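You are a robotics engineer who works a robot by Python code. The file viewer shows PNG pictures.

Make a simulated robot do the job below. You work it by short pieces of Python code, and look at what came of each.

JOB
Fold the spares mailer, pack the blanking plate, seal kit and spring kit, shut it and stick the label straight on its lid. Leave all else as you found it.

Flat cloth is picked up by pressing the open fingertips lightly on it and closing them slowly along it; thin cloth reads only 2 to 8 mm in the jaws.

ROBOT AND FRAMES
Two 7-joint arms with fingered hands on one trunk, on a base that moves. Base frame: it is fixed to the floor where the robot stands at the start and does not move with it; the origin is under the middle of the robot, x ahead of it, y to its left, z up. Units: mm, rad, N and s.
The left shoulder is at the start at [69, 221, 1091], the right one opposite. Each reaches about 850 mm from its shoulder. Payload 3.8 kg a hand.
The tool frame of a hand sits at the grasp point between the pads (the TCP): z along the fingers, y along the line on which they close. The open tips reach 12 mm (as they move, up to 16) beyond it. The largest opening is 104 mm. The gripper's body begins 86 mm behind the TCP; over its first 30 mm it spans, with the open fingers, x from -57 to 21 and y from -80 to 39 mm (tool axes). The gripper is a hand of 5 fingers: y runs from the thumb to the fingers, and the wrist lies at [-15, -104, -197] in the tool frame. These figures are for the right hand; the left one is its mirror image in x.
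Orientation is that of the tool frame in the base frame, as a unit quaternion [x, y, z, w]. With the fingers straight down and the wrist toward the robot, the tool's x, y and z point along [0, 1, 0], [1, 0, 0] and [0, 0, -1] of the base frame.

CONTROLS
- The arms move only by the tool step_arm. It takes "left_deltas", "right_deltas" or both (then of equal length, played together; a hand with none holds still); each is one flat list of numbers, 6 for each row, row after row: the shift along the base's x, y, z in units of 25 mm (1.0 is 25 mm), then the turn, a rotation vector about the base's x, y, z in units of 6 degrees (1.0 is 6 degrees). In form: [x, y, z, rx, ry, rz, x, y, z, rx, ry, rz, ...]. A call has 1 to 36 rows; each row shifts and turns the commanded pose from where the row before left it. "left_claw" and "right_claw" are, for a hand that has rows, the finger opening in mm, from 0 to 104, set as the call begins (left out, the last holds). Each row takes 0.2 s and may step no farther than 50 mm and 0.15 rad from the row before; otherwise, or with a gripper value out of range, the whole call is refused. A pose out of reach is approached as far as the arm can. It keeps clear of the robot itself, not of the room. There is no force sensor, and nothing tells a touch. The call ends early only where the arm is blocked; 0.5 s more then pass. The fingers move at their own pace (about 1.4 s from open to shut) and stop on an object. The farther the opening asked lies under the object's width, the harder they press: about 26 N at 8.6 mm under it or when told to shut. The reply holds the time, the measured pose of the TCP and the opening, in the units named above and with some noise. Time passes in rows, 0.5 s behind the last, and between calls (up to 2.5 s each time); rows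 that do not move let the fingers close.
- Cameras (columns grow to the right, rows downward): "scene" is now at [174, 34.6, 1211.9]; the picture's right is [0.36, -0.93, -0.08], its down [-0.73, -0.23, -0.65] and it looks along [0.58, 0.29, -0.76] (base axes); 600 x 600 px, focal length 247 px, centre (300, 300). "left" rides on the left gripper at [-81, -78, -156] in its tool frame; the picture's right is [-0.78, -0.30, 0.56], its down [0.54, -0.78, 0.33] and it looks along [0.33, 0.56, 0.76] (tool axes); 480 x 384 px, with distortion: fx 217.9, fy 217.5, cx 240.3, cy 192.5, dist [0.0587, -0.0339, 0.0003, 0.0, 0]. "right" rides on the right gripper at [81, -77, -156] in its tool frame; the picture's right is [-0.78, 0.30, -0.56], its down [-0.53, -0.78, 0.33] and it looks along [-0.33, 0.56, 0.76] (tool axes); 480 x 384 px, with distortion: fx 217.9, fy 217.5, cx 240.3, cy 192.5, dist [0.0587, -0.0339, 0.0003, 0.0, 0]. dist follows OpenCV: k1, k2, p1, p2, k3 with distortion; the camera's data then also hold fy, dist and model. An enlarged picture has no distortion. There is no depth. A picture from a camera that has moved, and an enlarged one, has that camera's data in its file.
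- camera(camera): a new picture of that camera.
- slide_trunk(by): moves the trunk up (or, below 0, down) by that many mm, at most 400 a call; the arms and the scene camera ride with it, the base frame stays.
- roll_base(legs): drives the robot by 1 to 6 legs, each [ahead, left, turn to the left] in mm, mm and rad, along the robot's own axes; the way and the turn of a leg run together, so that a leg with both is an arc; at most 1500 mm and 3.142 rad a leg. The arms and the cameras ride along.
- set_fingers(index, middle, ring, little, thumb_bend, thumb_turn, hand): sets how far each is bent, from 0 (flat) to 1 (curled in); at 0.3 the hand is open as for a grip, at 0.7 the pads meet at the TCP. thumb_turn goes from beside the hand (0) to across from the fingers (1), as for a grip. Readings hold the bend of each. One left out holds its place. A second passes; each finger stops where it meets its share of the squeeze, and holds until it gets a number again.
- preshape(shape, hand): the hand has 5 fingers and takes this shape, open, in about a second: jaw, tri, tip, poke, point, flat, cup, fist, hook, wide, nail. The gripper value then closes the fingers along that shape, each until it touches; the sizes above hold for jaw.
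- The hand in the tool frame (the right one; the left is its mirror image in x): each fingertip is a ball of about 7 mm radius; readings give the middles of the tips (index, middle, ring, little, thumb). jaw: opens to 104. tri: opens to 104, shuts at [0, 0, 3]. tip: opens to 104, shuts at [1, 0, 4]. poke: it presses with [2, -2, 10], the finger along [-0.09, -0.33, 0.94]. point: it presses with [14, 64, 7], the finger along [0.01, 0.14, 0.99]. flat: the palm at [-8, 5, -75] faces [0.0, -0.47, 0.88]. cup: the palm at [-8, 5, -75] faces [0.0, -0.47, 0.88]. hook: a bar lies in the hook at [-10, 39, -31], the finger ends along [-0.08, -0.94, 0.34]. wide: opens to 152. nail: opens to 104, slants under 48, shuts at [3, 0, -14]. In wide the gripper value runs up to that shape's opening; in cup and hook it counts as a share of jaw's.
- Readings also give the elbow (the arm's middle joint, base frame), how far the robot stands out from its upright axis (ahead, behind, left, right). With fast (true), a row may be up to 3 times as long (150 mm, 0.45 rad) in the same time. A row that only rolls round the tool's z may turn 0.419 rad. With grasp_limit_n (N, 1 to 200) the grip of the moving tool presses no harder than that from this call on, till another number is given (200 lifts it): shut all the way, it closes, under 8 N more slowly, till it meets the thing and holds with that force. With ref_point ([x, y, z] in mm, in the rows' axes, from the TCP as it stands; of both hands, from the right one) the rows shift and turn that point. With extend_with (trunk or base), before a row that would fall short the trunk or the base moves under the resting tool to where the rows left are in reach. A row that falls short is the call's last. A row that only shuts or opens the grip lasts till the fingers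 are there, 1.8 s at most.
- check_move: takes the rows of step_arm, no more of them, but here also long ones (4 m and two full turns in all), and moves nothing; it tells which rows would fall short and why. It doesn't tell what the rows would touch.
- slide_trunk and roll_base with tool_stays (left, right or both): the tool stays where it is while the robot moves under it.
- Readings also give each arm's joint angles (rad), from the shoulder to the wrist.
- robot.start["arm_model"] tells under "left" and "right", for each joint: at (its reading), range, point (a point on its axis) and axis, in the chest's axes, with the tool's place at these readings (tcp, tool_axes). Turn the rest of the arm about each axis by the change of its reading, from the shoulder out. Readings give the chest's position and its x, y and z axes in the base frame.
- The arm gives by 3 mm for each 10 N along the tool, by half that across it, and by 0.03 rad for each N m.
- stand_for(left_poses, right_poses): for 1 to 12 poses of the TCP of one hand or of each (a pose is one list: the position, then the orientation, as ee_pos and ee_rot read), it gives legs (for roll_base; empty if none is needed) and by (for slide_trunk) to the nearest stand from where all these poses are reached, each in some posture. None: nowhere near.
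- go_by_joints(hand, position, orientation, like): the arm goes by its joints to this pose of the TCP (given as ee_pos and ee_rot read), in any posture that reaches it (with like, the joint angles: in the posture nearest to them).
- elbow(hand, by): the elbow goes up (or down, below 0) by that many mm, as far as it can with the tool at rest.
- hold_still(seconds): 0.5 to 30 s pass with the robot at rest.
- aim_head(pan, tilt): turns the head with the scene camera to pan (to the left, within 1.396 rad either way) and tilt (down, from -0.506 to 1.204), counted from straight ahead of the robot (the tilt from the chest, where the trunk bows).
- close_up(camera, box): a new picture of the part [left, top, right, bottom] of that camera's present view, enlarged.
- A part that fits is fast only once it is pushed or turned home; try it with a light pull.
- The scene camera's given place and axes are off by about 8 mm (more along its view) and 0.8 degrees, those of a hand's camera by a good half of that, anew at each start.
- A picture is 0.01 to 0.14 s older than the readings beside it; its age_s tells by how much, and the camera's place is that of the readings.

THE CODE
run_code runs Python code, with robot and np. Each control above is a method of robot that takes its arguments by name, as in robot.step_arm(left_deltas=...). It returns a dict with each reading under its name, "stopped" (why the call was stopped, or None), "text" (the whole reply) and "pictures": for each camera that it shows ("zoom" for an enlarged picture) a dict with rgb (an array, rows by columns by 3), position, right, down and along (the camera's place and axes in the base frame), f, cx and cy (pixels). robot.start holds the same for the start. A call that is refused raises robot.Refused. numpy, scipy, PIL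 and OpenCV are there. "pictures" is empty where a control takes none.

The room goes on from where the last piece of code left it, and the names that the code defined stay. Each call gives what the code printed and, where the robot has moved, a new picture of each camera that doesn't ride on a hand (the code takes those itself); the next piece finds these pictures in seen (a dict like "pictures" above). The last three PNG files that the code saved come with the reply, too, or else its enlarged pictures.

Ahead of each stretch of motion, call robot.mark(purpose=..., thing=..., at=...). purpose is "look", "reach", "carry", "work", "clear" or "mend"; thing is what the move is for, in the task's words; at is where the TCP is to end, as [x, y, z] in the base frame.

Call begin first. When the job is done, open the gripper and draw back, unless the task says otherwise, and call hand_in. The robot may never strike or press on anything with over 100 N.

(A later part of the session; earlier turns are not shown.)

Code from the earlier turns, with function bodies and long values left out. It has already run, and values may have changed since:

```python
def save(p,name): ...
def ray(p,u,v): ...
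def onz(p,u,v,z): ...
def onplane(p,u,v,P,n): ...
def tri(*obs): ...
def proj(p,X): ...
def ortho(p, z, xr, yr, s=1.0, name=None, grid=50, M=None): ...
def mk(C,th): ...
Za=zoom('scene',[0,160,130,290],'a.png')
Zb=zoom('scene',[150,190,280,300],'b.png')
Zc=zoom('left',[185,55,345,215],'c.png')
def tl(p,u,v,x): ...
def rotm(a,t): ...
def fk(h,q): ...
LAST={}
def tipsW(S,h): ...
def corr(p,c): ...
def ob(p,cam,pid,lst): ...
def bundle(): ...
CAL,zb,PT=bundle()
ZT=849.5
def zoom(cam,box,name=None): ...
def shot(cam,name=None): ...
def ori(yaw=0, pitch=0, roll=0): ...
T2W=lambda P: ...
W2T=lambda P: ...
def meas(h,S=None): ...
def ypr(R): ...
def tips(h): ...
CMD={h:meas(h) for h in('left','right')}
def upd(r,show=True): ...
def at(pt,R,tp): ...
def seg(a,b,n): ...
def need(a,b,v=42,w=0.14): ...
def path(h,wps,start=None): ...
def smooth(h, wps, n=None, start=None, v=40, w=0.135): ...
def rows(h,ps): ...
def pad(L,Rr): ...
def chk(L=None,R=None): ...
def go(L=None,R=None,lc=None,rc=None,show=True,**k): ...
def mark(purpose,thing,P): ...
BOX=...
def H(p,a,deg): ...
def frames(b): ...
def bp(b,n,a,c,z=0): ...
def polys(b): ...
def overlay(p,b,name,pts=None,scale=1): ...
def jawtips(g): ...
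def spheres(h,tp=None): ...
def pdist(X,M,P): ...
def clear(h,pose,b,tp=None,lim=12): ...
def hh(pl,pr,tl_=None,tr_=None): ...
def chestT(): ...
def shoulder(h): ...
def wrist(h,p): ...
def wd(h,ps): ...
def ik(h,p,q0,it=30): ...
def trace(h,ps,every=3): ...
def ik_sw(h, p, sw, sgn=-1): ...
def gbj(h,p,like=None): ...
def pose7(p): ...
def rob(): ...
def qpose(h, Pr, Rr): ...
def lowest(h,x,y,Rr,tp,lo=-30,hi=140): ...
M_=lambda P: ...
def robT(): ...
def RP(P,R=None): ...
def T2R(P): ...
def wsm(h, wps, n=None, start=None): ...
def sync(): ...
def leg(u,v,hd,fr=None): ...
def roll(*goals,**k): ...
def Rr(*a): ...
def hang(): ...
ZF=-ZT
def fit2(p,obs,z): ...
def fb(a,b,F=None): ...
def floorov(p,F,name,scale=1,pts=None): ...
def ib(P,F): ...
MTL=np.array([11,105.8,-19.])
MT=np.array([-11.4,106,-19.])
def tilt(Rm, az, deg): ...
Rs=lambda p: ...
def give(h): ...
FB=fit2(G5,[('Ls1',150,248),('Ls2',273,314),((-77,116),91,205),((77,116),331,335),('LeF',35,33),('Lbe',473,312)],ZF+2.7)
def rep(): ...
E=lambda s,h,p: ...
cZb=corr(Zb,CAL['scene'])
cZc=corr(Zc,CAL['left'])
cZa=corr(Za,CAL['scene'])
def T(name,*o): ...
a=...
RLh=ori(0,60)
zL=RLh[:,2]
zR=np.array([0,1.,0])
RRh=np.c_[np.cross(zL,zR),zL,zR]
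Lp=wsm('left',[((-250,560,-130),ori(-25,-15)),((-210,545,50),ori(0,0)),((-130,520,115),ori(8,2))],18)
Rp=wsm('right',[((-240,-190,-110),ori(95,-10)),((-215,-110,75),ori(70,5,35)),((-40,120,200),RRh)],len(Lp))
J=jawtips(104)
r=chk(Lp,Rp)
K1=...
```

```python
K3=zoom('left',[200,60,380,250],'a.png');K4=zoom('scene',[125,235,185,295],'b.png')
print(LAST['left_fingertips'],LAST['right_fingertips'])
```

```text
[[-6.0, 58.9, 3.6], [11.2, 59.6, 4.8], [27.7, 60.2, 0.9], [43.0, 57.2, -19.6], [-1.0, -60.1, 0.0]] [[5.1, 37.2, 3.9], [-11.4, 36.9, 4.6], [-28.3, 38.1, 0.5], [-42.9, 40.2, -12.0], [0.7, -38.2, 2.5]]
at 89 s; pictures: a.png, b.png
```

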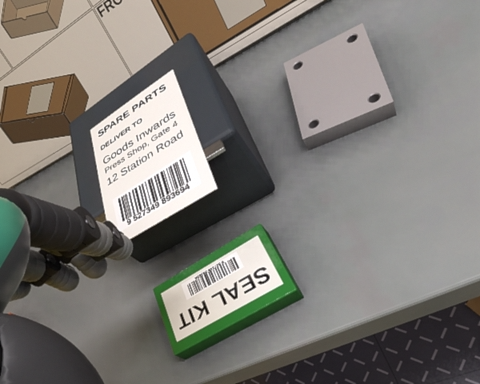

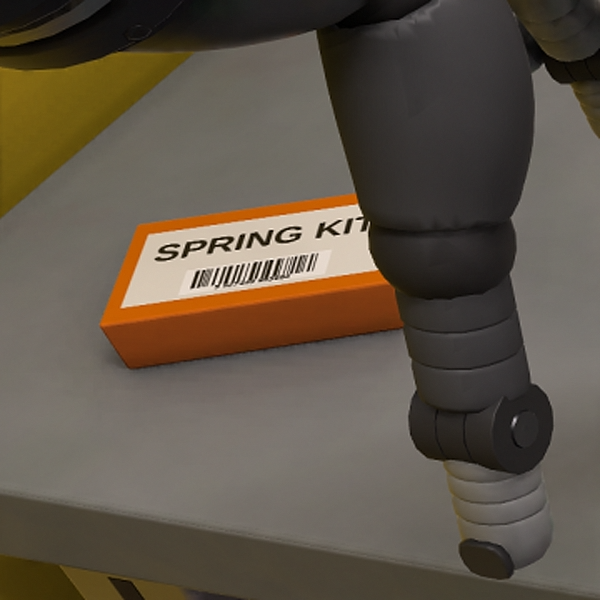

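```python
sk=np.array([T('seal FL',(K1,93,381),(K3,177,344),(cZb,54,479)),T('seal FR',(K1,273,398),(K3,296,286),(cZb,261,460)),T('seal BR',(K1,305,323),(K3,262,223),(cZb,276,381)),T('seal BL',(K1,137,310),(K3,152,288),(cZb,86,399))])
T('bot FL',(K1,103,403),(K3,182,359),(cZb,72,503));T('bot FR',(K1,276,420),(K3,303,297),(cZb,266,486))
print(sk.mean(0),[np.linalg.norm(sk[i]-sk[(i+1)%4]).round(1) for i in range(4)],np.degrees(np.arctan2(*(sk[1]+sk[2]-sk[0]-sk[3])[1::-1])))
T('label FR',(K1,267,233),(K3,218,189),(cZb,214,285));T('label BR',(K1,354,99),(K3,173,69),(cZb,281,144));T('label BL',(K1,219,86),(K3,90,130),(cZb,133,151));T('label FL',(K1,118,213),(cZb,46,292),(cZc,213,277))
pl=np.array([T('plate FL',(K1,425,278),(K3,301,138),(cZb,394,319)),T('plate FR',(K1,524,303),(K3,391,104),(cZb,504,326)),T('plate BR',(K1,582,221),(K3,362,24),(cZb,546,237)),T('plate BL',(K1,494,198),(K3,283,62),(cZb,445,232))])
T('plate bot FR',(K1,522,324),(K3,396,116),(cZb,503,349))
T('spring FL',(K4,100,326),(cZa,360,540));T('spring BL',(K4,137,226),(cZa,372,484));T('spring bot',(K4,129,368),(cZa,384,562));
```

```text
seal FL [-91.  555.   14.2] [2.4, 4.5, 2.0]
seal FR [-82.7 465.   12.9] [1.0, 0.3, 1.2]
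seal BR [-34.2 469.3  17.8] [0.4, 0.1, 0.3]
seal BL [-41.  560.7  16.1] [0.7, 0.6, 0.7]
bot FL [-92.8 556.9  -1. ] [0.1, 1.0, 0.9]
bot FR [-85.6 465.9   0. ] [0.4, 0.0, 0.4]
[-62.2 512.5  15.3] [np.float64(90.4), np.float64(48.9), np.float64(91.7), np.float64(50.4)] -85.26090070269423
label FR [-37.8 474.6  75.3] [0.5, 0.5, 0.4]
label BR [ 76.1 476.6  76.8] [0.4, 0.3, 0.2]
label BL [ 70.9 550.9  79.6] [0.3, 0.3, 0.5]
label FL [-39.9 550.4  76.5] [0.3, 0.7, 0.9]
plate FL [ 17.5 424.8  12.3] [0.1, 0.1, 0.1]
plate FR [ 10.  368.7  10.1] [1.1, 2.3, 1.3]
plate BR [ 81.3 356.   12.9] [0.4, 0.7, 1.0]
plate BL [ 91.9 411.3  12.8] [0.8, 0.3, 1.0]
plate bot FR [  4.9 369.3   0.9] [0.7, 0.7, 0.2]
spring FL [-69.  757.5  18.7] [0.2, 0.2]
spring BL [-36.4 767.8  25.3] [0.2, 0.2]
spring bot [-66.5 760.8   1.4] [0.3, 0.3]
at 89 s; pictures: none, as the robot has not moved
```

```python
Rk=ori(4.7,2)
mark('mend','seal kit, to lift the fallen blank with',[-87,521,13])
Lp=path('left',[((-113,520,75),Rk,1),((-110,520,42),Rk,1),((-90,521,33),Rk,2),((-87,521,13),Rk,2)])
go(Lp,lc=104);print(tips('left'))
Ka=zoom('scene',[170,210,290,330],'a.png')
```

```text
t 91.1 stopped None
  left [-84.8 518.9  20.6] [4.7 3.5 0.1] err [ 2.2 -2.1  7.6] grip 101.6 elbow [-454.2  663.9  368.4]
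  right [-41.9 117.2 203.3] [ -0.1 -29.8  90.1] err [-1.9 -2.8  3.3] grip 60.0 elbow [-396.5 -279.6  201.7]
[[ -26.8  518.1   21.2]
 [ -17.7  535.1   23.5]
 [ -27.1  551.4   23.4]
 [ -32.6  566.3   43.7]
 [-144.1  513.7   14.3]]
at 91 s; pictures: scene, a.png
```

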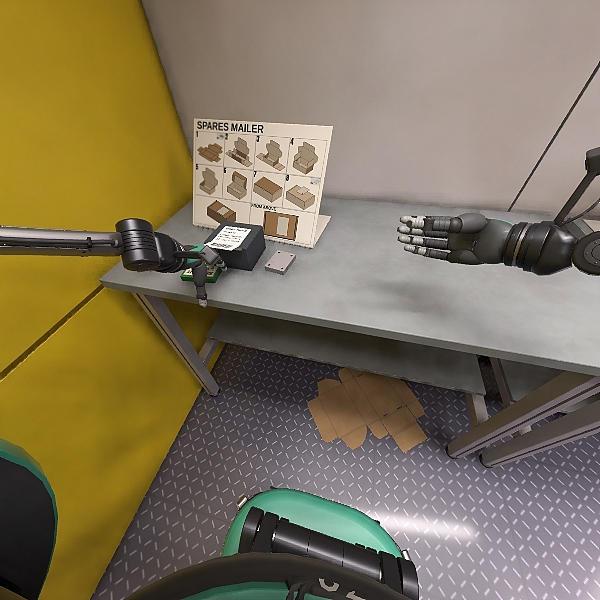

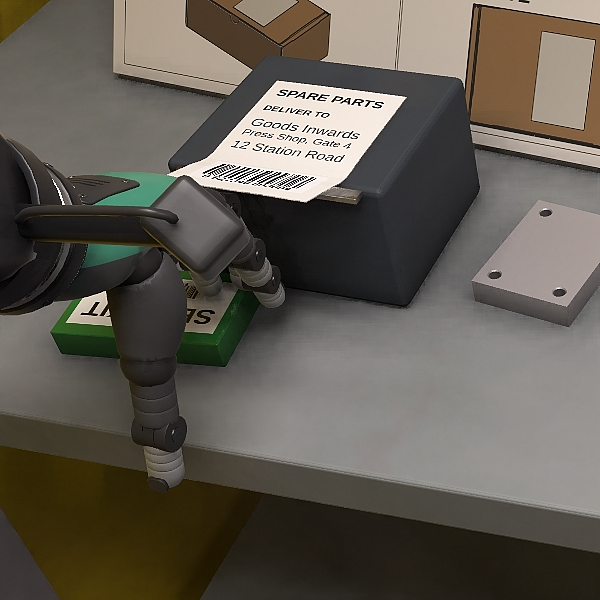

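```python
print(W2T(onz(Ka,60,353,ZT)),W2T(onz(Ka,222,366,ZT)),W2T(onz(Ka,51,332,ZT+17)),W2T(onz(Ka,217,345,ZT+17)),'disp',W2T(onz(Ka,409,305,ZT)),W2T(onz(K1,360,311,ZT)))
print(LAST['left_fingertips'],LAST['chest position'],LAST['trunk travel left (down, up)'])
Kb=zoom('left',[130,90,350,266],'a.png');Kc=zoom('scene',[175,235,250,310],'b.png')
```

```text
[-70.1 623.8   0. ] [-61.  535.2   0. ] [-72.1 620.2  17. ] [-63.  531.5  17. ] disp [  4.  458.8   0. ] [ -1.5 456.4   0. ]
[[-5.5, 57.7, 2.9], [10.7, 68.3, 1.3], [27.7, 60.2, 0.9], [43.0, 57.2, -19.6], [-0.3, -59.8, 2.7]] [51.2, -67.8, 1160.4] [-232.0, 225.0]
at 91 s; pictures: a.png, b.png
```

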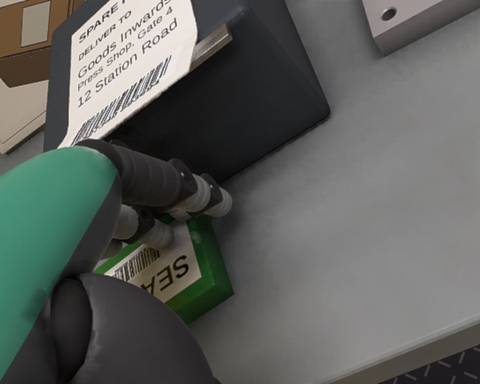

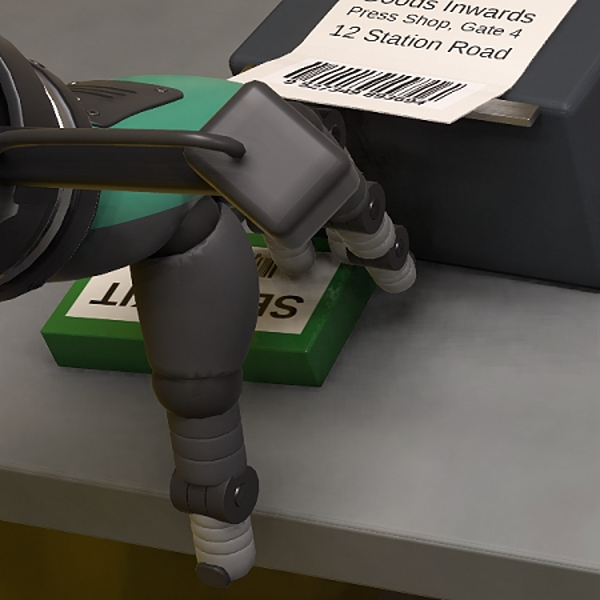

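```python
print(LAST['left_joint angles'],LAST['right_joint angles'],shoulder('left'))
print('disp',W2T(onz(Kb,328,115,ZT)),'kit',W2T(onz(Kb,233,294,ZT)),W2T(onz(Kb,209,214,ZT+17)),W2T(onz(Kc,321,386,ZT)),W2T(onz(Kc,58,367,ZT)),'plate',W2T(onz(Kb,384,53,ZT)),'peel',W2T(onz(Kb,226,24,ZT+74.5)))
print('disp before',W2T(onz(K3,274,190,ZT)),W2T(onz(K3,307,150,ZT)),W2T(onz(K3,220,141,ZT+74.5)))
A,cc=chestT()
for sw in(30,50,70,90,110):
    q,c,el=ik_sw('left',((-130,520,115),ori(8,2)),sw);q2,c2,el2=ik_sw('left',((-40,591,13),ori(6,0)),sw);print(sw,(q*100).round(),el.round(),(q2*100).round(),el2.round())
```

```text
[-0.614, 1.918, 0.337, 2.0, 0.869, -0.635, 1.21] [1.007, 0.969, -0.915, 1.864, 1.724, -0.52, 1.487] [-551.1  390.2  306.1]
disp [  0.5 459.5   0. ] kit [-63.  533.2   0. ] [-27.9 526.6  17. ] [-60.7 533.3   0. ] [-70.9 622.5   0. ] plate [ 14.6 423.8   0. ] peel [ -3.4 466.6  74.5]
disp before [ -1.7 456.1   0. ] [ 15.7 424.9   0. ] [ -6.1 464.5  74.5]
30 [  29.   73.   21.  220.   65. -169.   38.] [-488.  590.  100.] [  43.   71.    5.  165.   64. -132.   12.] [-457.  582.  105.]
50 [  20.  105.   15.  220.   85. -149.   59.] [-512.  646.  168.] [  46.   98.  -20.  165.   83. -116.   31.] [-469.  630.  158.]
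70 [   5.  137.   16.  220.  100. -125.   77.] [-525.  677.  251.] [ 71. 123. -64. 165. 100. -97.  48.] [-468.  659.  223.]
90 [ 30. 170. -22. 220. 112. -99.  93.] [-528.  680.  342.] [ 162.  134. -175.  165.  116.  -75.   63.] [-456.  667.  293.]
110 [ 10. 202. -15. 220. 120. -72. 109.] [-517.  655.  428.] [-81. 197.  49. 165. 130. -52.  76.] [-433.  653.  360.]
at 91 s; pictures: none, as the robot has not moved
```

```python
def upd(r,show=True):
    for k,v in r.items():
        if k not in('text','pictures'): LAST[k]=v
    if show:
        print('t',r.get('t'),'stopped',r.get('stopped'))
        for h in('left','right'):
            P,R=meas(h);print(' ',h,P,ypr(R),'err',P-CMD[h][0],'grip',LAST[h+'_grip_width'],'elbow',W2T(LAST[h+'_elbow']).round(),'q',np.round(np.array(LAST[h+'_joint angles'])*100).astype(int))
    return r
mark('mend','seal kit, to lift the fallen blank with',[-130,520,110])
go(path('left',[((-87,519,34),Rk,2),((-122,519,44),Rk,4)]))
go(path('left',[((-128,519,100),Rk,4)]))
r=upd(robot.slide_trunk(by=130),False);sync();upd(r)
if LAST['left_joint angles'][1]>1.1:
    r=robot.elbow(hand='left',by=float(shoulder('left')[2]-170-W2T(LAST['left_elbow'])[2]));upd(r)
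print(shoulder('left'));Kc=zoom('scene',[160,230,290,360],'b.png')
```

```text
t 92.8 stopped None
  left [-121.7  518.1   43.9] [4.7 1.7 0. ] err [ 0.3 -0.9 -0.1] grip 101.6 elbow [-512.  682.  320.] q [-27 166  16 215  94 -85  97]
  right [-39.8 118.6 203.3] [ -0.  -29.9  90.3] err [ 0.2 -1.4  3.3] grip 60.0 elbow [-398. -276.  199.] q [101  97 -92 187 172 -52 149]
t 94.1 stopped None
  left [-128.6  518.   100.3] [4.7 1.7 0. ] err [-0.6 -1.   0.3] grip 101.6 elbow [-529.  685.  274.] q [ -13  146   27  220  104 -112   77]
  right [-39.7 118.6 203.2] [ -0.  -29.9  90.3] err [ 0.3 -1.4  3.2] grip 60.0 elbow [-397. -278.  199.] q [101  97 -92 187 172 -52 149]
t 96.2 stopped None
  left [-127.9  518.2  229.5] [ 4.7  1.7 -0. ] err [0. 0. 0.] grip 101.6 elbow [-530.  670.  361.] q [  29  128  -20  208   96 -123   67]
  right [-41.2 118.7 331.6] [  0.1 -30.   90.2] err [0. 0. 0.] grip 60.0 elbow [-417. -228.  274.] q [ 70  71 -57 173 155 -77 142]
t 97.2 stopped None
  left [-127.9  519.   230.2] [4.7 2.  0.1] err [-0.1  0.8  0.7] grip 101.6 elbow [-518.  631.  281.] q [  23   95    3  208   79 -146   47]
  right [-40.6 118.1 331.4] [  0.  -29.9  90.2] err [ 0.5 -0.6 -0.2] grip 60.0 elbow [-417. -228.  274.] q [ 70  71 -58 173 155 -77 142]
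[-580.5  391.3  441.4]
at 97 s; pictures: scene, b.png
```

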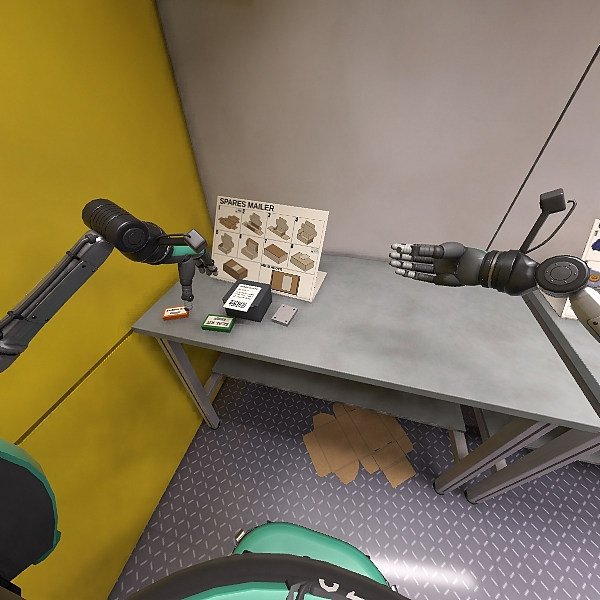

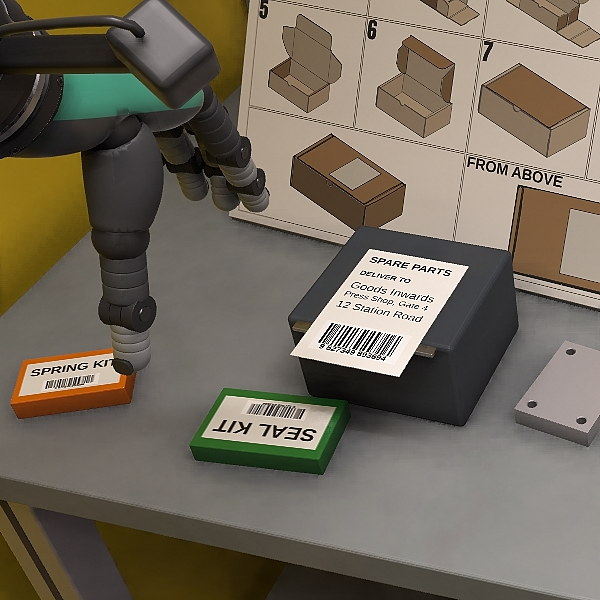

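```python
a=np.array([W2T(onz(Kc,*uv,ZT+17)) for uv in[(189,443),(322,461),(349,401),(224,388)]]);print(a,a.mean(0),W2T(onz(Kc,194,460,ZT)),W2T(onz(Kc,323,474,ZT)))
Rk=ori(6,0)
Lp=smooth('left',[((-60,588,130),Rk),((-42,592,60),Rk)],8);r=chk(Lp)
go(Lp,lc=76);Kb=zoom('left',[170,90,370,250],'a.png');print(LAST['left_fingertips'])
```

```text
[[-70.6 621.2  17. ]
 [-63.7 528.5  17. ]
 [ -8.9 535.6  17. ]
 [-18.4 625.6  17. ]] [-40.4 577.7  17. ] [-70.7 622.5   0. ] [-60.9 532.8   0. ]
check 8 rows: every row is in reach
left fingertips at the last pose, as now bent (base frame): [[488.0, 529.0, 908.0], [481.0, 545.0, 907.0], [475.0, 561.0, 911.0], [466.0, 573.0, 930.0], [378.0, 485.0, 909.0]]
t 99.9 stopped None
  left [-41.4 592.8  61. ] [5.8 0.4 0.1] err [0.6 0.8 1. ] grip 74.9 elbow [-476.  585.  247.] q [  38   75  -20  141   68 -102   16]
  right [-40.8 118.1 331.7] [  0.  -29.9  90.2] err [ 0.3 -0.5  0.1] grip 60.0 elbow [-417. -228.  274.] q [ 70  71 -58 173 155 -77 142]
[[-6.2, 44.4, 3.7], [11.7, 44.6, 4.4], [26.8, 46.0, 0.4], [42.7, 46.9, -14.1], [0.2, -46.1, 2.6]]
at 100 s; pictures: scene, a.png
```

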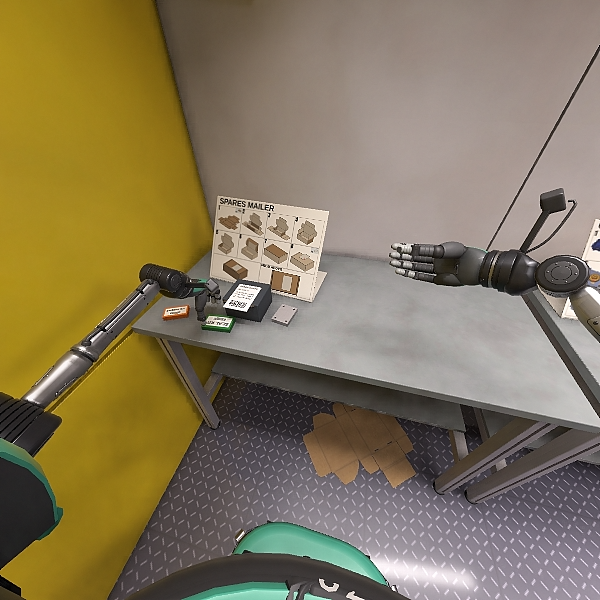

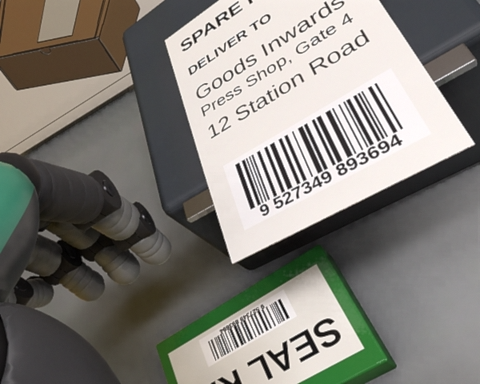

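```python
print([W2T(onz(Kb,*uv,ZT+17)) for uv in[(322,243),(158,343),(388,357)]],W2T(onz(Kb,397,366,ZT)))
go(path('left',[((-42,590,25),Rk,2),((-42,590,13),Rk,2)]),lc=76,show=False)
go([CMD['left']],lc=44);print(LAST['left_fingertips'],tips('left'))
go(path('left',[((-50,594,30),Rk,2),((-85,600,50),Rk,2),((-100,595,120),Rk,3)]));print(LAST['left_fingertips'])
Kb=zoom('left',[170,130,370,290],'a.png');Kc=zoom('scene',[150,250,260,360],'b.png')
```

```text
[array([ -9.3, 535.5,  17. ]), array([-17.8, 623.8,  17. ]), array([-62.1, 530.6,  17. ])] [-62.3 531.4   0. ]
t 102.5 stopped None
  left [-41.9 589.9  15.6] [5.8 0.4 0.1] err [ 0.1 -0.1  2.6] grip 46.0 elbow [-478.  576.  237.] q [ 37  70 -23 130  65 -92  13]
  right [-40.8 118.1 331.8] [  0.  -29.9  90.2] err [ 0.3 -0.5  0.2] grip 60.0 elbow [-417. -228.  274.] q [ 70  71 -58 173 155 -77 142]
[[-5.6, 31.4, 4.0], [11.1, 32.4, 3.7], [27.7, 31.6, -0.2], [42.1, 29.2, -12.2], [-0.8, -30.8, 3.9]] [[-10.  587.5  11.8]
 [-10.7 604.2  12.1]
 [-13.2 620.6  16. ]
 [-17.2 634.7  28. ]
 [-72.4 586.   11.5]]
t 104.4 stopped None
  left [-100.7  595.8  121.8] [5.8 0.3 0.2] err [-0.7  0.8  1.8] grip 48.5 elbow [-531.  626.  270.] q [  13   92   -1  175   78 -114   27]
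  right [-41.  118.2 331.9] [  0.  -29.9  90.2] err [ 0.2 -0.5  0.3] grip 60.0 elbow [-417. -228.  274.] q [ 70  71 -58 173 155 -77 142]
[[-5.6, 31.4, 4.0], [10.9, 31.6, 3.7], [28.1, 32.1, 1.1], [42.1, 29.2, -12.2], [-0.2, -32.0, 3.2]]
at 104 s; pictures: scene, a.png, b.png
```

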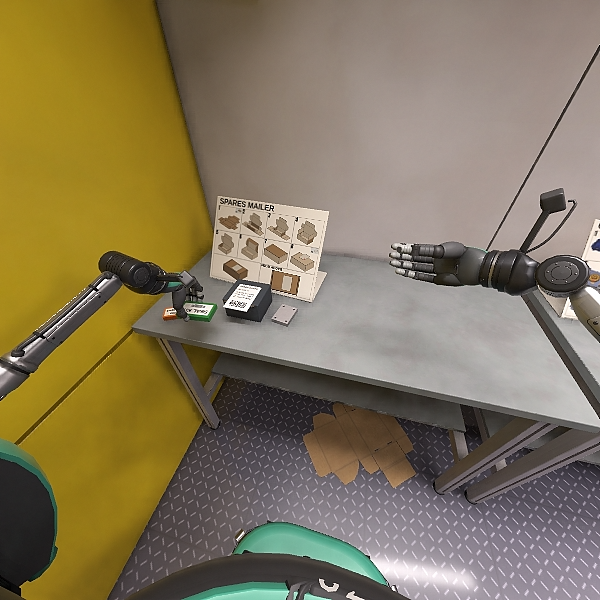

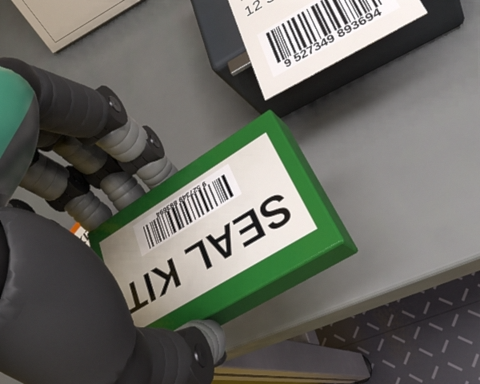

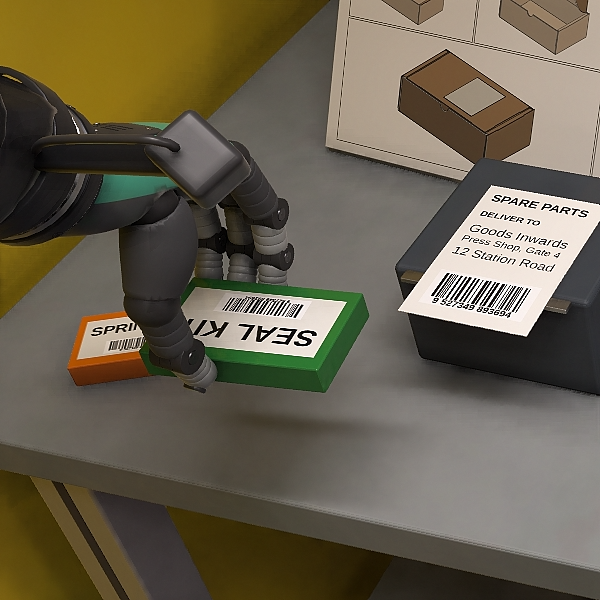

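```python
def intool(h,X):
    P,R=meas(h);return (np.array(X)-P)@R
for n,o in[('BR top',((Kb,271,109),(Kc,363,293))),('FR top',((Kb,349,241),(Kc,326,372))),('FR bot',((Kb,358,251),(Kc,324,392)))]:
    X,e=tri(*o);print(n,intool('left',W2T(X)),e)
HO=np.array([-10,300,170.])
mark('mend','seal kit, to lift the fallen blank with',HO)
KC=np.array([-40,0,6.])  # where the right pads are to close, in the left tool frame
gR=(HO+RLh@KC+RRh@np.array([8,0,-3.]),RRh)
Lp=smooth('left',[((-90,470,170),ori(3,25)),(HO,RLh)],12);Rp=smooth('right',[(gR[0]-RRh[:,2]*65,RRh)],12)
print(wd('left',Lp),wd('right',Rp+[gR]));chk(Lp,Rp+[gR]);print(hh((HO,RLh),gR,jawtips(48),jawtips(45)))
go(Lp,Rp,rc=45)
Kb=zoom('left',[170,110,370,270],'a.png');Kc=zoom('scene',[260,230,380,350],'b.png');Kd=zoom('right',[120,100,320,260],'c.png')
```

```text
BR top [-56.3  27.2  -2.1] [0.6, 0.6]
FR top [-58.  -25.4   1.4] [0.8, 0.8]
FR bot [-56.1 -26.9  12.9] [0.6, 0.6]
[420. 397. 377. 362. 351. 347. 350. 359. 373. 393. 416. 443.] [454. 460. 466. 472. 479. 486. 494. 502. 510. 518. 527. 536. 545.]
check 13 rows: every row is in reach
left fingertips at the last pose, as now bent (base frame): [[578.0, 245.0, 1047.0], [572.0, 261.0, 1047.0], [564.0, 277.0, 1048.0], [547.0, 287.0, 1052.0], [545.0, 240.0, 991.0]]
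right fingertips at the last pose, as now bent (base frame): [[613.0, 222.0, 1011.0], [605.0, 219.0, 996.0], [599.0, 213.0, 981.0], [597.0, 200.0, 967.0], [549.0, 199.0, 1043.0]]
('index', 'thumbtip', 20)
t 107.9 stopped None
  left [-11.6 300.6 172. ] [-0.1 60.2  0.2] err [-1.6  0.6  2. ] grip 48.0 elbow [-534.  450.  155.] q [   9   24  -41  176 -129  -44  147]
  right [  0.6 193.1 173.5] [  0.  -29.9  90.2] err [ 1.5  1.1 -0.4] grip 44.8 elbow [-400. -134.  227.] q [ 64  35 -66 126 159 -63  95]
at 108 s; pictures: scene, a.png, b.png, c.png
```

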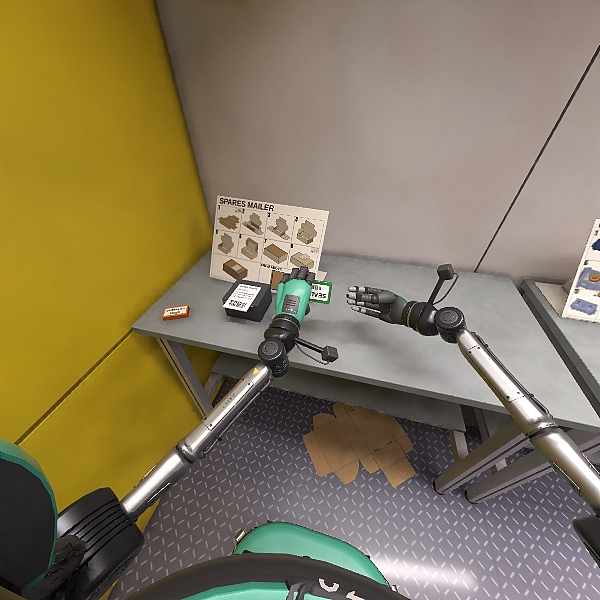

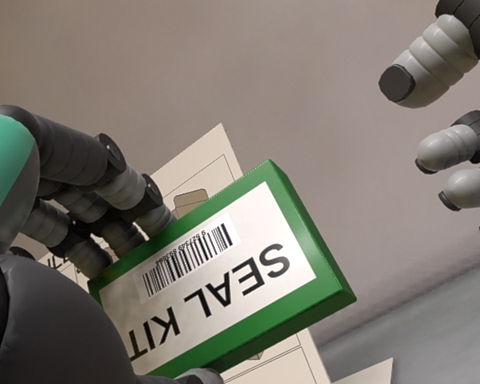

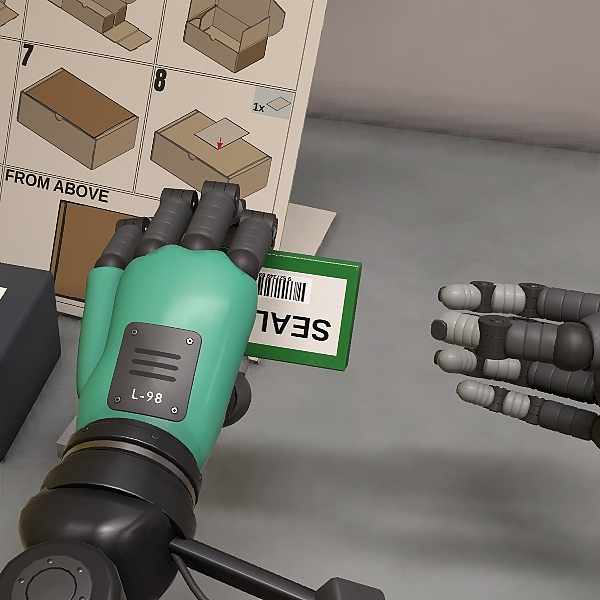

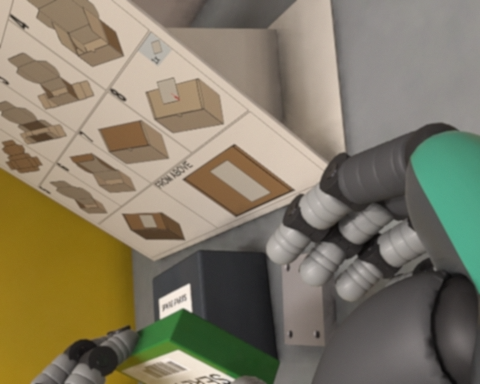

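```python
Pm,Rm=meas('left');gR=(Pm+Rm@np.array([-40,0.5,6.5])+RRh@np.array([8,0,-3.]),RRh)
go(None,path('right',[(*gR,4)]),show=False)
go(None,[gR],rc=5);print(LAST['right_fingertips'])
if 10<LAST['right_grip_width']<22:
    go([CMD['left']],lc=80,show=False)
    go(path('left',[(HO-RLh[:,2]*45+[0,25,0],RLh,3),(HO-RLh[:,2]*70+[0,90,0],RLh,2)]));print(LAST['right_fingertips'])
Kc=zoom('scene',[270,240,390,360],'a.png');Kd=zoom('right',[110,150,330,326],'b.png');Kb=shot('left','c.png')
```

```text
t 110.9 stopped None
  left [-11.5 300.7 171.8] [ 0.  60.   0.1] err [-1.5  0.7  1.8] grip 48.3 elbow [-535.  452.  159.] q [   9   24  -41  176 -128  -44  147]
  right [  0.2 258.  175.3] [ -0.1 -30.1  89.9] err [ 1.9  0.4 -0.8] grip 9.6 elbow [-388. -105.  230.] q [ 70  25 -77 121 147 -53 108]
[[5.6, 12.0, 4.3], [-10.8, 11.7, 3.7], [-27.8, 11.9, 2.0], [-42.9, 8.9, -12.2], [-0.1, -13.4, 3.3]]
at 111 s; pictures: scene, a.png, b.png, c.png
```

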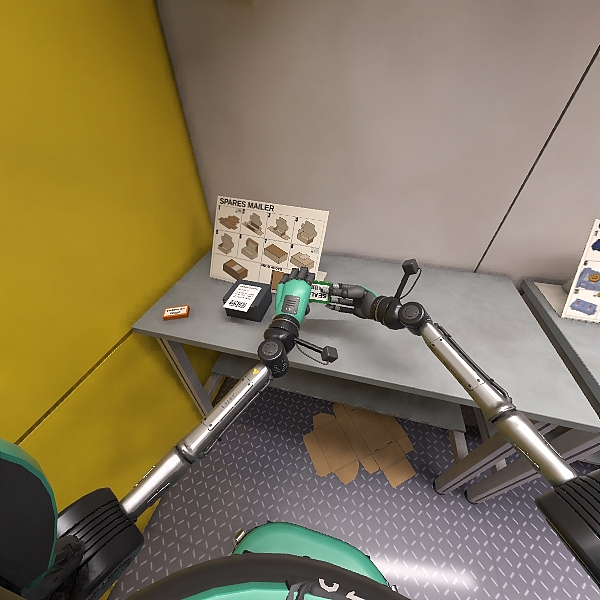

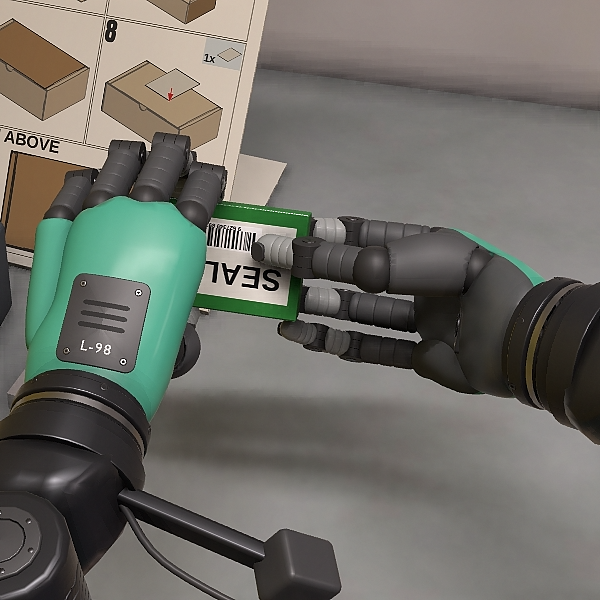

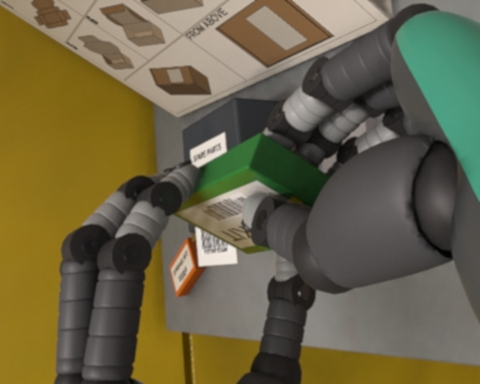

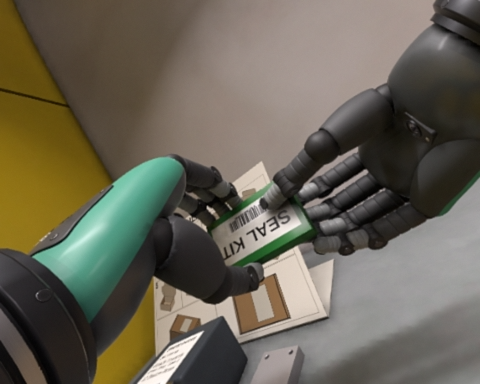

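```python
go([CMD['left']],lc=80,show=False)
go(path('left',[(HO-RLh[:,2]*45+[0,25,0],RLh,3),(HO-RLh[:,2]*80+[0,70,0],RLh,2)]));print(LAST['right_fingertips'])
Kc=zoom('scene',[270,240,390,360],'a.png');Kd=zoom('right',[110,150,330,326],'b.png');Kb=zoom('left',[220,100,400,244],'c.png')
```

```text
t 113.8 stopped None
  left [-79.1 370.8 210.9] [-0.1 60.2  0.3] err [0.2 0.8 0.9] grip 80.1 elbow [-600.  525.  180.] q [ -16   49  -26  212 -102  -47  137]
  right [  0.3 257.5 175. ] [ -0.  -30.2  89.9] err [ 2.  -0.1 -1.1] grip 9.4 elbow [-385. -103.  229.] q [ 70  25 -77 122 147 -54 109]
[[6.1, 11.7, 3.6], [-10.5, 12.2, 3.5], [-26.3, 10.9, -0.7], [-42.9, 8.9, -12.2], [-0.5, -13.4, 3.1]]
at 114 s; pictures: scene, a.png, b.png, c.png
```

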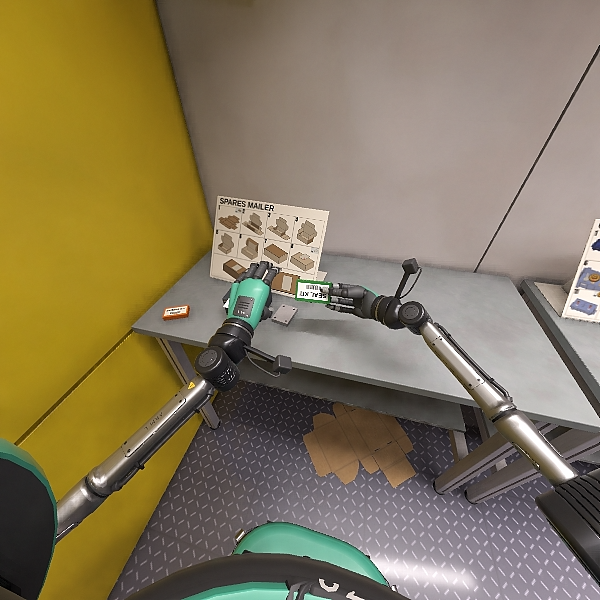

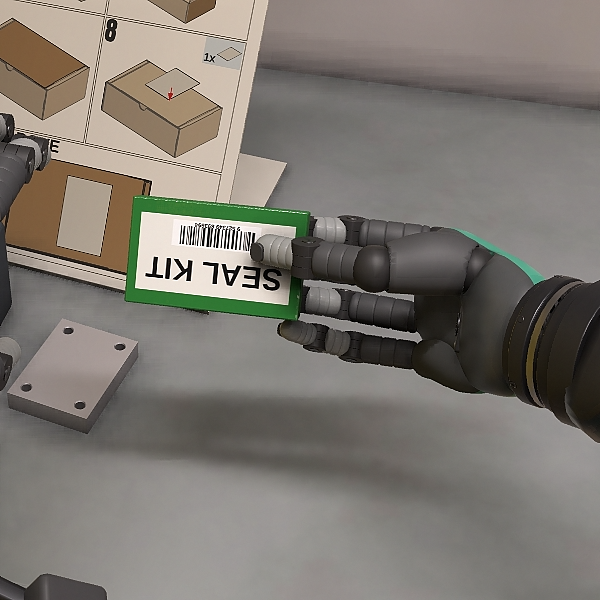

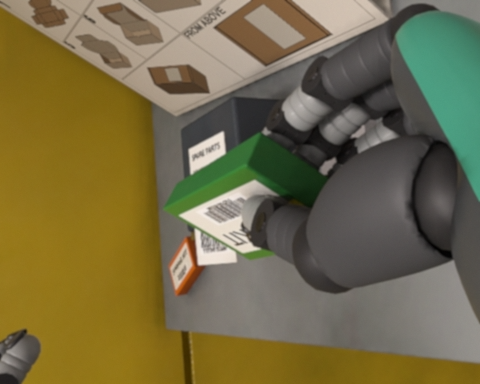

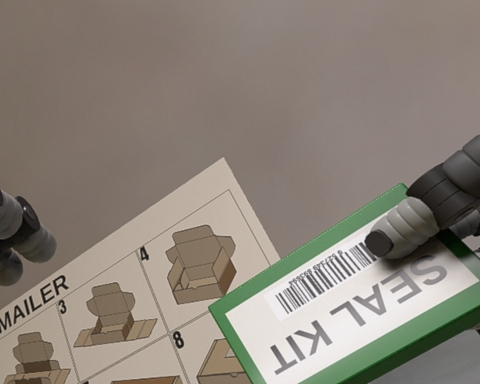

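```python
for n,o in[('far-index thumbside',((Kc,132,199),(Kd,166,209),(Kb,208,309))),('far-little',((Kc,126,301),(Kd,248,258))),('near-index',((Kc,307,215),(Kb,400,186),(Kd,255,167))),('far-index fingerside',((Kd,178,183),(Kb,216,303)))]:
    X,e=tri(*o);print(n,intool('right',W2T(X)),e)
def wp(h,W,R): return at(W,R,[15 if h=='left' else -15,-104.4,-197.3])
Rp=wsm('right',[wp('right',[-260,-60,260],ori(50,-10,50)),wp('right',[-340,-150,170],ori(100,-20,5)),wp('right',[-320,-150,10],ori(160,-22))],20)
Lp=wsm('left',[wp('left',[-380,520,170],ori(0,10)),wp('left',[-370,520,0],ori(-15,-20))],len(Rp))
print(wd('left',Lp),wd('right',Rp));print([p[0].round().tolist() for p in Rp[::3]],[p[0].round().tolist() for p in Lp[::3]])
print(min(clear('right',p,dict(BOX,u=5000),jawtips(10)+[0,0,75],999)['table'][1] for p in Rp),min(clear('left',p,dict(BOX,u=5000),J,999)['table'][1] for p in Lp))
r=chk(Lp,Rp)
```

```text
far-index thumbside [14.8 -7.9 77.7] [0.7, 0.4, 0.6]
far-little [-37.4 -11.7  74.6] [1.1, 1.1]
near-index [ 18.3  -6.9 -11.9] [0.6, 1.4, 1.9]
far-index fingerside [18.5  4.4 74.2] [2.8, 2.8]
[350. 345. 341. 339. 337. 336. 335. 336. 337. 339. 341. 344. 347. 351. 354. 358. 362. 367. 374. 383. 394. 406. 420. 435. 452. 469. 487. 505.] [519. 495. 474. 454. 435. 418. 403. 390. 378. 368. 360. 353. 349. 347. 347. 350. 354. 361. 368. 377. 387. 400. 414. 430. 448. 468. 490. 513.]
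[[-41.0, 252.0, 182.0], [-154.0, 221.0, 183.0], [-254.0, 172.0, 162.0], [-331.0, 106.0, 128.0], [-377.0, 30.0, 82.0], [-398.0, -50.0, 23.0], [-387.0, -113.0, -35.0], [-377.0, -134.0, -82.0], [-369.0, -146.0, -141.0], [-347.0, -156.0, -212.0]] [[-88.0, 383.0, 198.0], [-115.0, 419.0, 161.0], [-145.0, 451.0, 122.0], [-176.0, 478.0, 81.0], [-206.0, 496.0, 42.0], [-236.0, 505.0, 3.0], [-263.0, 501.0, -37.0], [-291.0, 498.0, -92.0], [-318.0, 496.0, -156.0], [-344.0, 498.0, -221.0]]
123.3 54.4
check 28 rows: every row is in reach
left fingertips at the last pose, as now bent (base frame): [[220.0, 320.0, 610.0], [219.0, 337.0, 610.0], [219.0, 354.0, 614.0], [224.0, 370.0, 628.0], [131.0, 320.0, 643.0]]
right fingertips at the last pose, as now bent (base frame): [[378.0, -302.0, 630.0], [379.0, -285.0, 630.0], [378.0, -269.0, 634.0], [376.0, -253.0, 646.0], [401.0, -297.0, 640.0]]
at 114 s; pictures: scene
```

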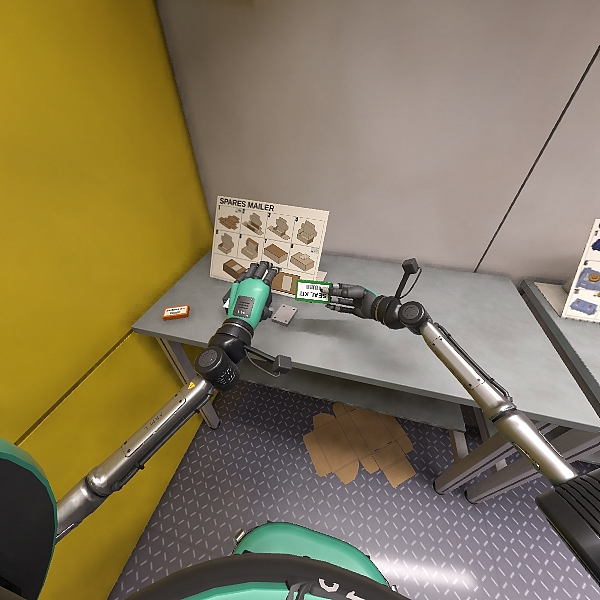

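```python
mark('mend','tuck flap of the fallen blank',[-145,222,ZF+120])
go(Lp,Rp)
hd=25;a=np.radians(hd);c=fb(380,80);o=c-335*np.array([np.cos(a),np.sin(a)])-245*np.array([np.sin(a),-np.cos(a)]);print(c,o)
roll((o[0],o[1],hd))
r=upd(robot.slide_trunk(by=LAST['trunk travel left (down, up)'][0]),False);sync();upd(r)
upd(robot.aim_head(pan=-0.45,tilt=0.85),False);print(LAST['trunk travel left (down, up)'],T2R(shoulder('right')))
```

```text
t 120.0 stopped None
  left [-344.6  498.3 -219.4] [-15.2 -19.6  -0.1] err [-0.3  0.8  1.7] grip 80.1 elbow [-563.  615.  252.] q [  2  96 -92 146  60 -48  43]
  right [-345.3 -155.6 -212.9] [159.8 -22.1  -0.5] err [ 1.4  0.7 -0.9] grip 10.5 elbow [-523. -259.  244.] q [  24   88 -107  140  107 -101 -236]
[-142.   220.5] [-549.2  301. ]
t 122.1 stopped None
  left [-460.3  710.3 -219.2] [  9.8 -19.5  -0.3] err [0. 0. 0.] grip 80.1 elbow [-712.  725.  252.] q [  1  96 -92 146  59 -48  43]
  right [-182.9  115.8 -211.9] [-175.1  -21.9    0. ] err [0. 0. 0.] grip 10.1 elbow [-303.  -54.  242.] q [  24   88 -108  140  106 -102 -235]
robot [-550.8  303.9] 24.7 [336.0, 379.0, 521.0, 503.0]
t 127.2 stopped None
  left [-459.6  708.8 -578.7] [  9.6 -19.6  -0.2] err [0. 0. 0.] grip 80.1 elbow [-697.  757. -102.] q [-32 104 -30 191  24 -49  61]
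  right [-183.8  115.5 -571.9] [-175.3  -22.    -0.1] err [0. 0. 0.] grip 10.2 elbow [-222.  -81. -100.] q [  28  122  -90  192   87  -89 -206]
[0.0, 456.0] [ 152.4 -220.   870. ]
at 129 s; pictures: scene
```

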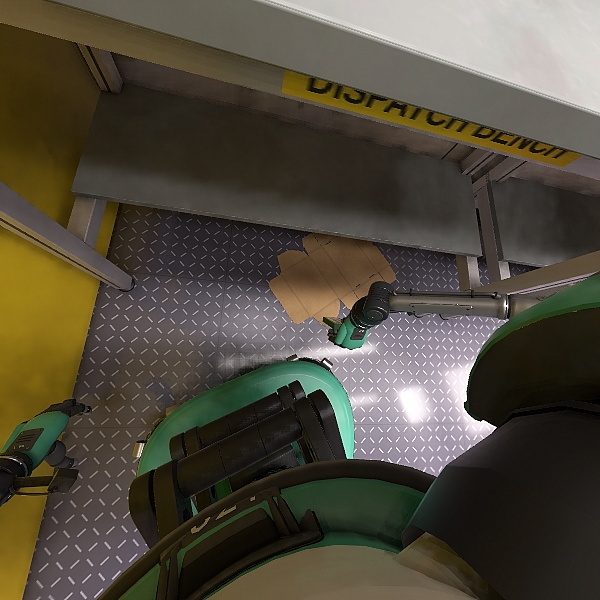

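```python
D8=zoom('scene',[260,220,410,370]);floorov(D8,FB,'a.png',1.5)
KK=rotm([0,1,0],np.radians(-2.5));CK=np.array([15.,5,77.])
PD=FB[2]-180
def KP(s,h,rho,v=80,pit=-22):
    Rk_=tilt(ori(PD-90,pit),PD,rho);return at([*fb(368-s,v),ZF+h],Rk_@KK.T,CK)
Rp=wsm('right',[KP(-18,110,0),KP(-16,25,0)],9)
q=Rp+path('right',[(*KP(*w[:3]),w[3]) for w in[(-12,0,0,2),(6,0,0,2),(12,10,9,2),(18,26,24,2),(26,55,32,2),(45,120,40,3)]],Rp[-1]);print(wd('right',q));r=chk(None,q)
if 'fall short' not in r['text']:
    go(None,Rp);R5=zoom('right',[120,120,340,296]);floorov(R5,FB,'b.png',2,[meas('right')[0]+meas('right')[1]@CK])
    D9=zoom('scene',[270,270,370,370],'c.png')
```

```text
[411. 423. 440. 459. 479. 499. 522. 548. 578. 590. 602. 602. 603. 601. 602. 609. 620. 619. 619. 608. 597. 586.]
check 22 rows: right hand would fall short: row 18, 19 (row 18: the arm would meet the robot's body; short by 10.0 mm and 0.07 rad; no clear posture reaches the last pose from here; it does with the base 0.0 mm ahead and 100.0 to the left; it does with the tool turned by [-0.052, 0.244, -0.07] rad about the base axes; with extend_with the robot looks for a place from which the rows are in reach)
right fingertips at the last pose, as now bent (base frame): [[446.0, 94.0, 161.0], [436.0, 101.0, 149.0], [423.0, 109.0, 142.0], [405.0, 118.0, 140.0], [450.0, 119.0, 165.0]]
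at 129 s; pictures: scene, a.png
```

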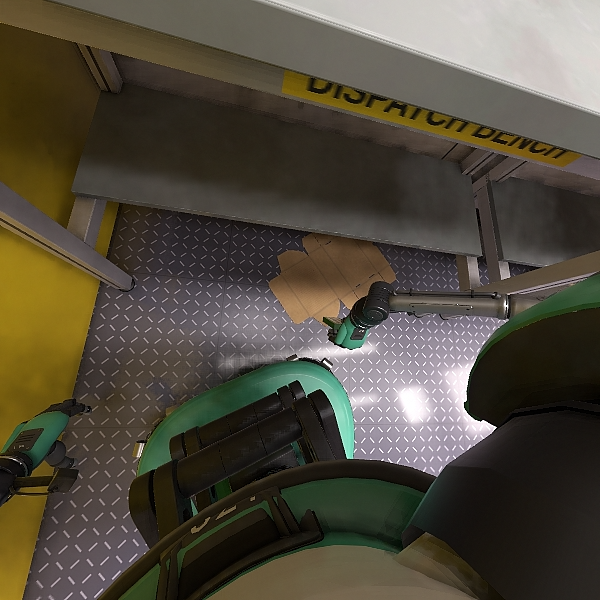

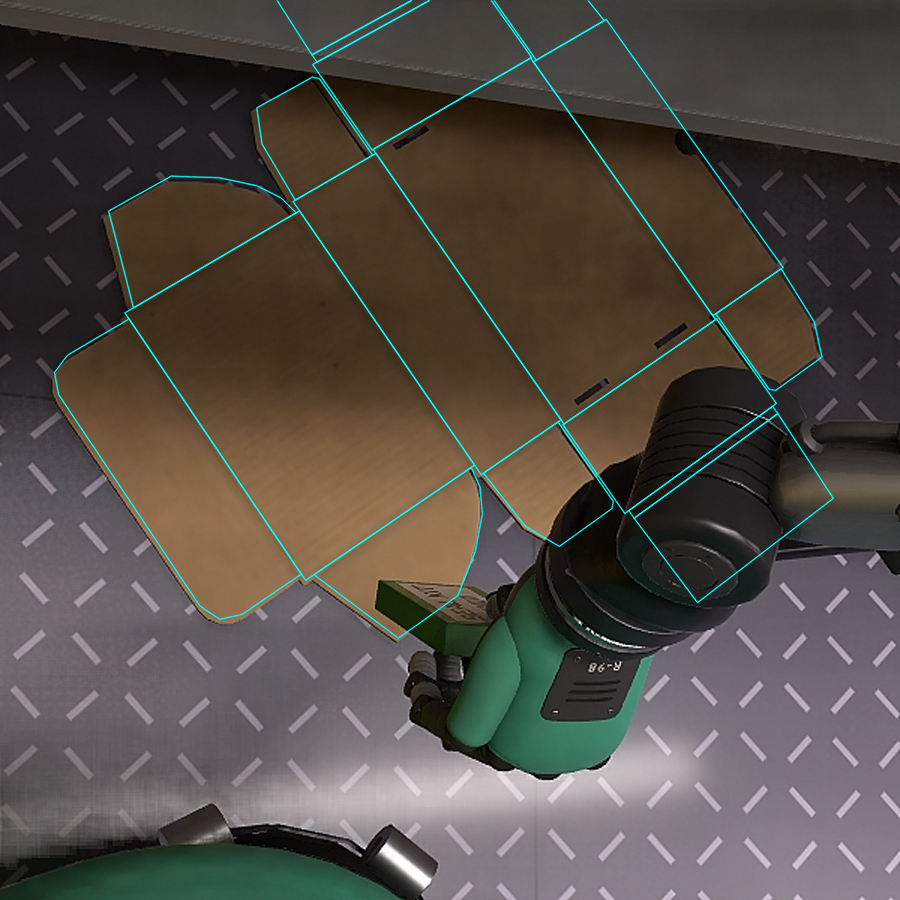

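```python
FB=fit2(D8,[('Ls1',670.5/1.5,336/1.5),('Ls2',591/1.5,391/1.5),('Rs2',411/1.5,137/1.5),('Rd2',103/1.5,215/1.5),('Rbe',252/1.5,111/1.5),('Ld2',395/1.5,641/1.5),('LeF',819/1.5,359/1.5)],ZF+2.7)
PD=FB[2]-180
Rp=wsm('right',[KP(-18,110,0),KP(-15,25,0)],9)
WK=[(-11,0,0,2),(6,0,0,2),(11,10,8,2),(17,26,18,2),(25,55,26,2),(45,120,35,3)]
q=Rp+path('right',[(*KP(*w[:3]),w[3]) for w in WK],Rp[-1]);print(wd('right',q));r=chk(None,q)
if 'fall short' not in r['text']:
    go(None,Rp);R5=zoom('right',[120,120,340,296]);floorov(R5,FB,'b.png',2,[meas('right')[0]+meas('right')[1]@CK])
    D9=zoom('scene',[260,260,360,360]);floorov(D9,FB,'c.png',1.5,[meas('right')[0]+meas('right')[1]@CK])
```

```text
fit [150.5 -28.7] 127.7 scale0.999 res [0.8 0.9 0.7 0.3 0.8 0.4 1.2]
[410. 423. 439. 458. 478. 498. 521. 548. 578. 590. 602. 602. 602. 600. 600. 601. 604. 600. 598. 587. 577. 566.]
check 22 rows: right hand would fall short: row 19 (row 19: the arm would meet the robot's body; short by 8.0 mm and 0.052 rad; another posture of the arm reaches the last pose; with extend_with the robot looks for a place from which the rows are in reach)
right fingertips at the last pose, as now bent (base frame): [[445.0, 94.0, 165.0], [434.0, 101.0, 155.0], [421.0, 109.0, 148.0], [403.0, 118.0, 148.0], [449.0, 118.0, 170.0]]
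at 129 s; pictures: scene
```

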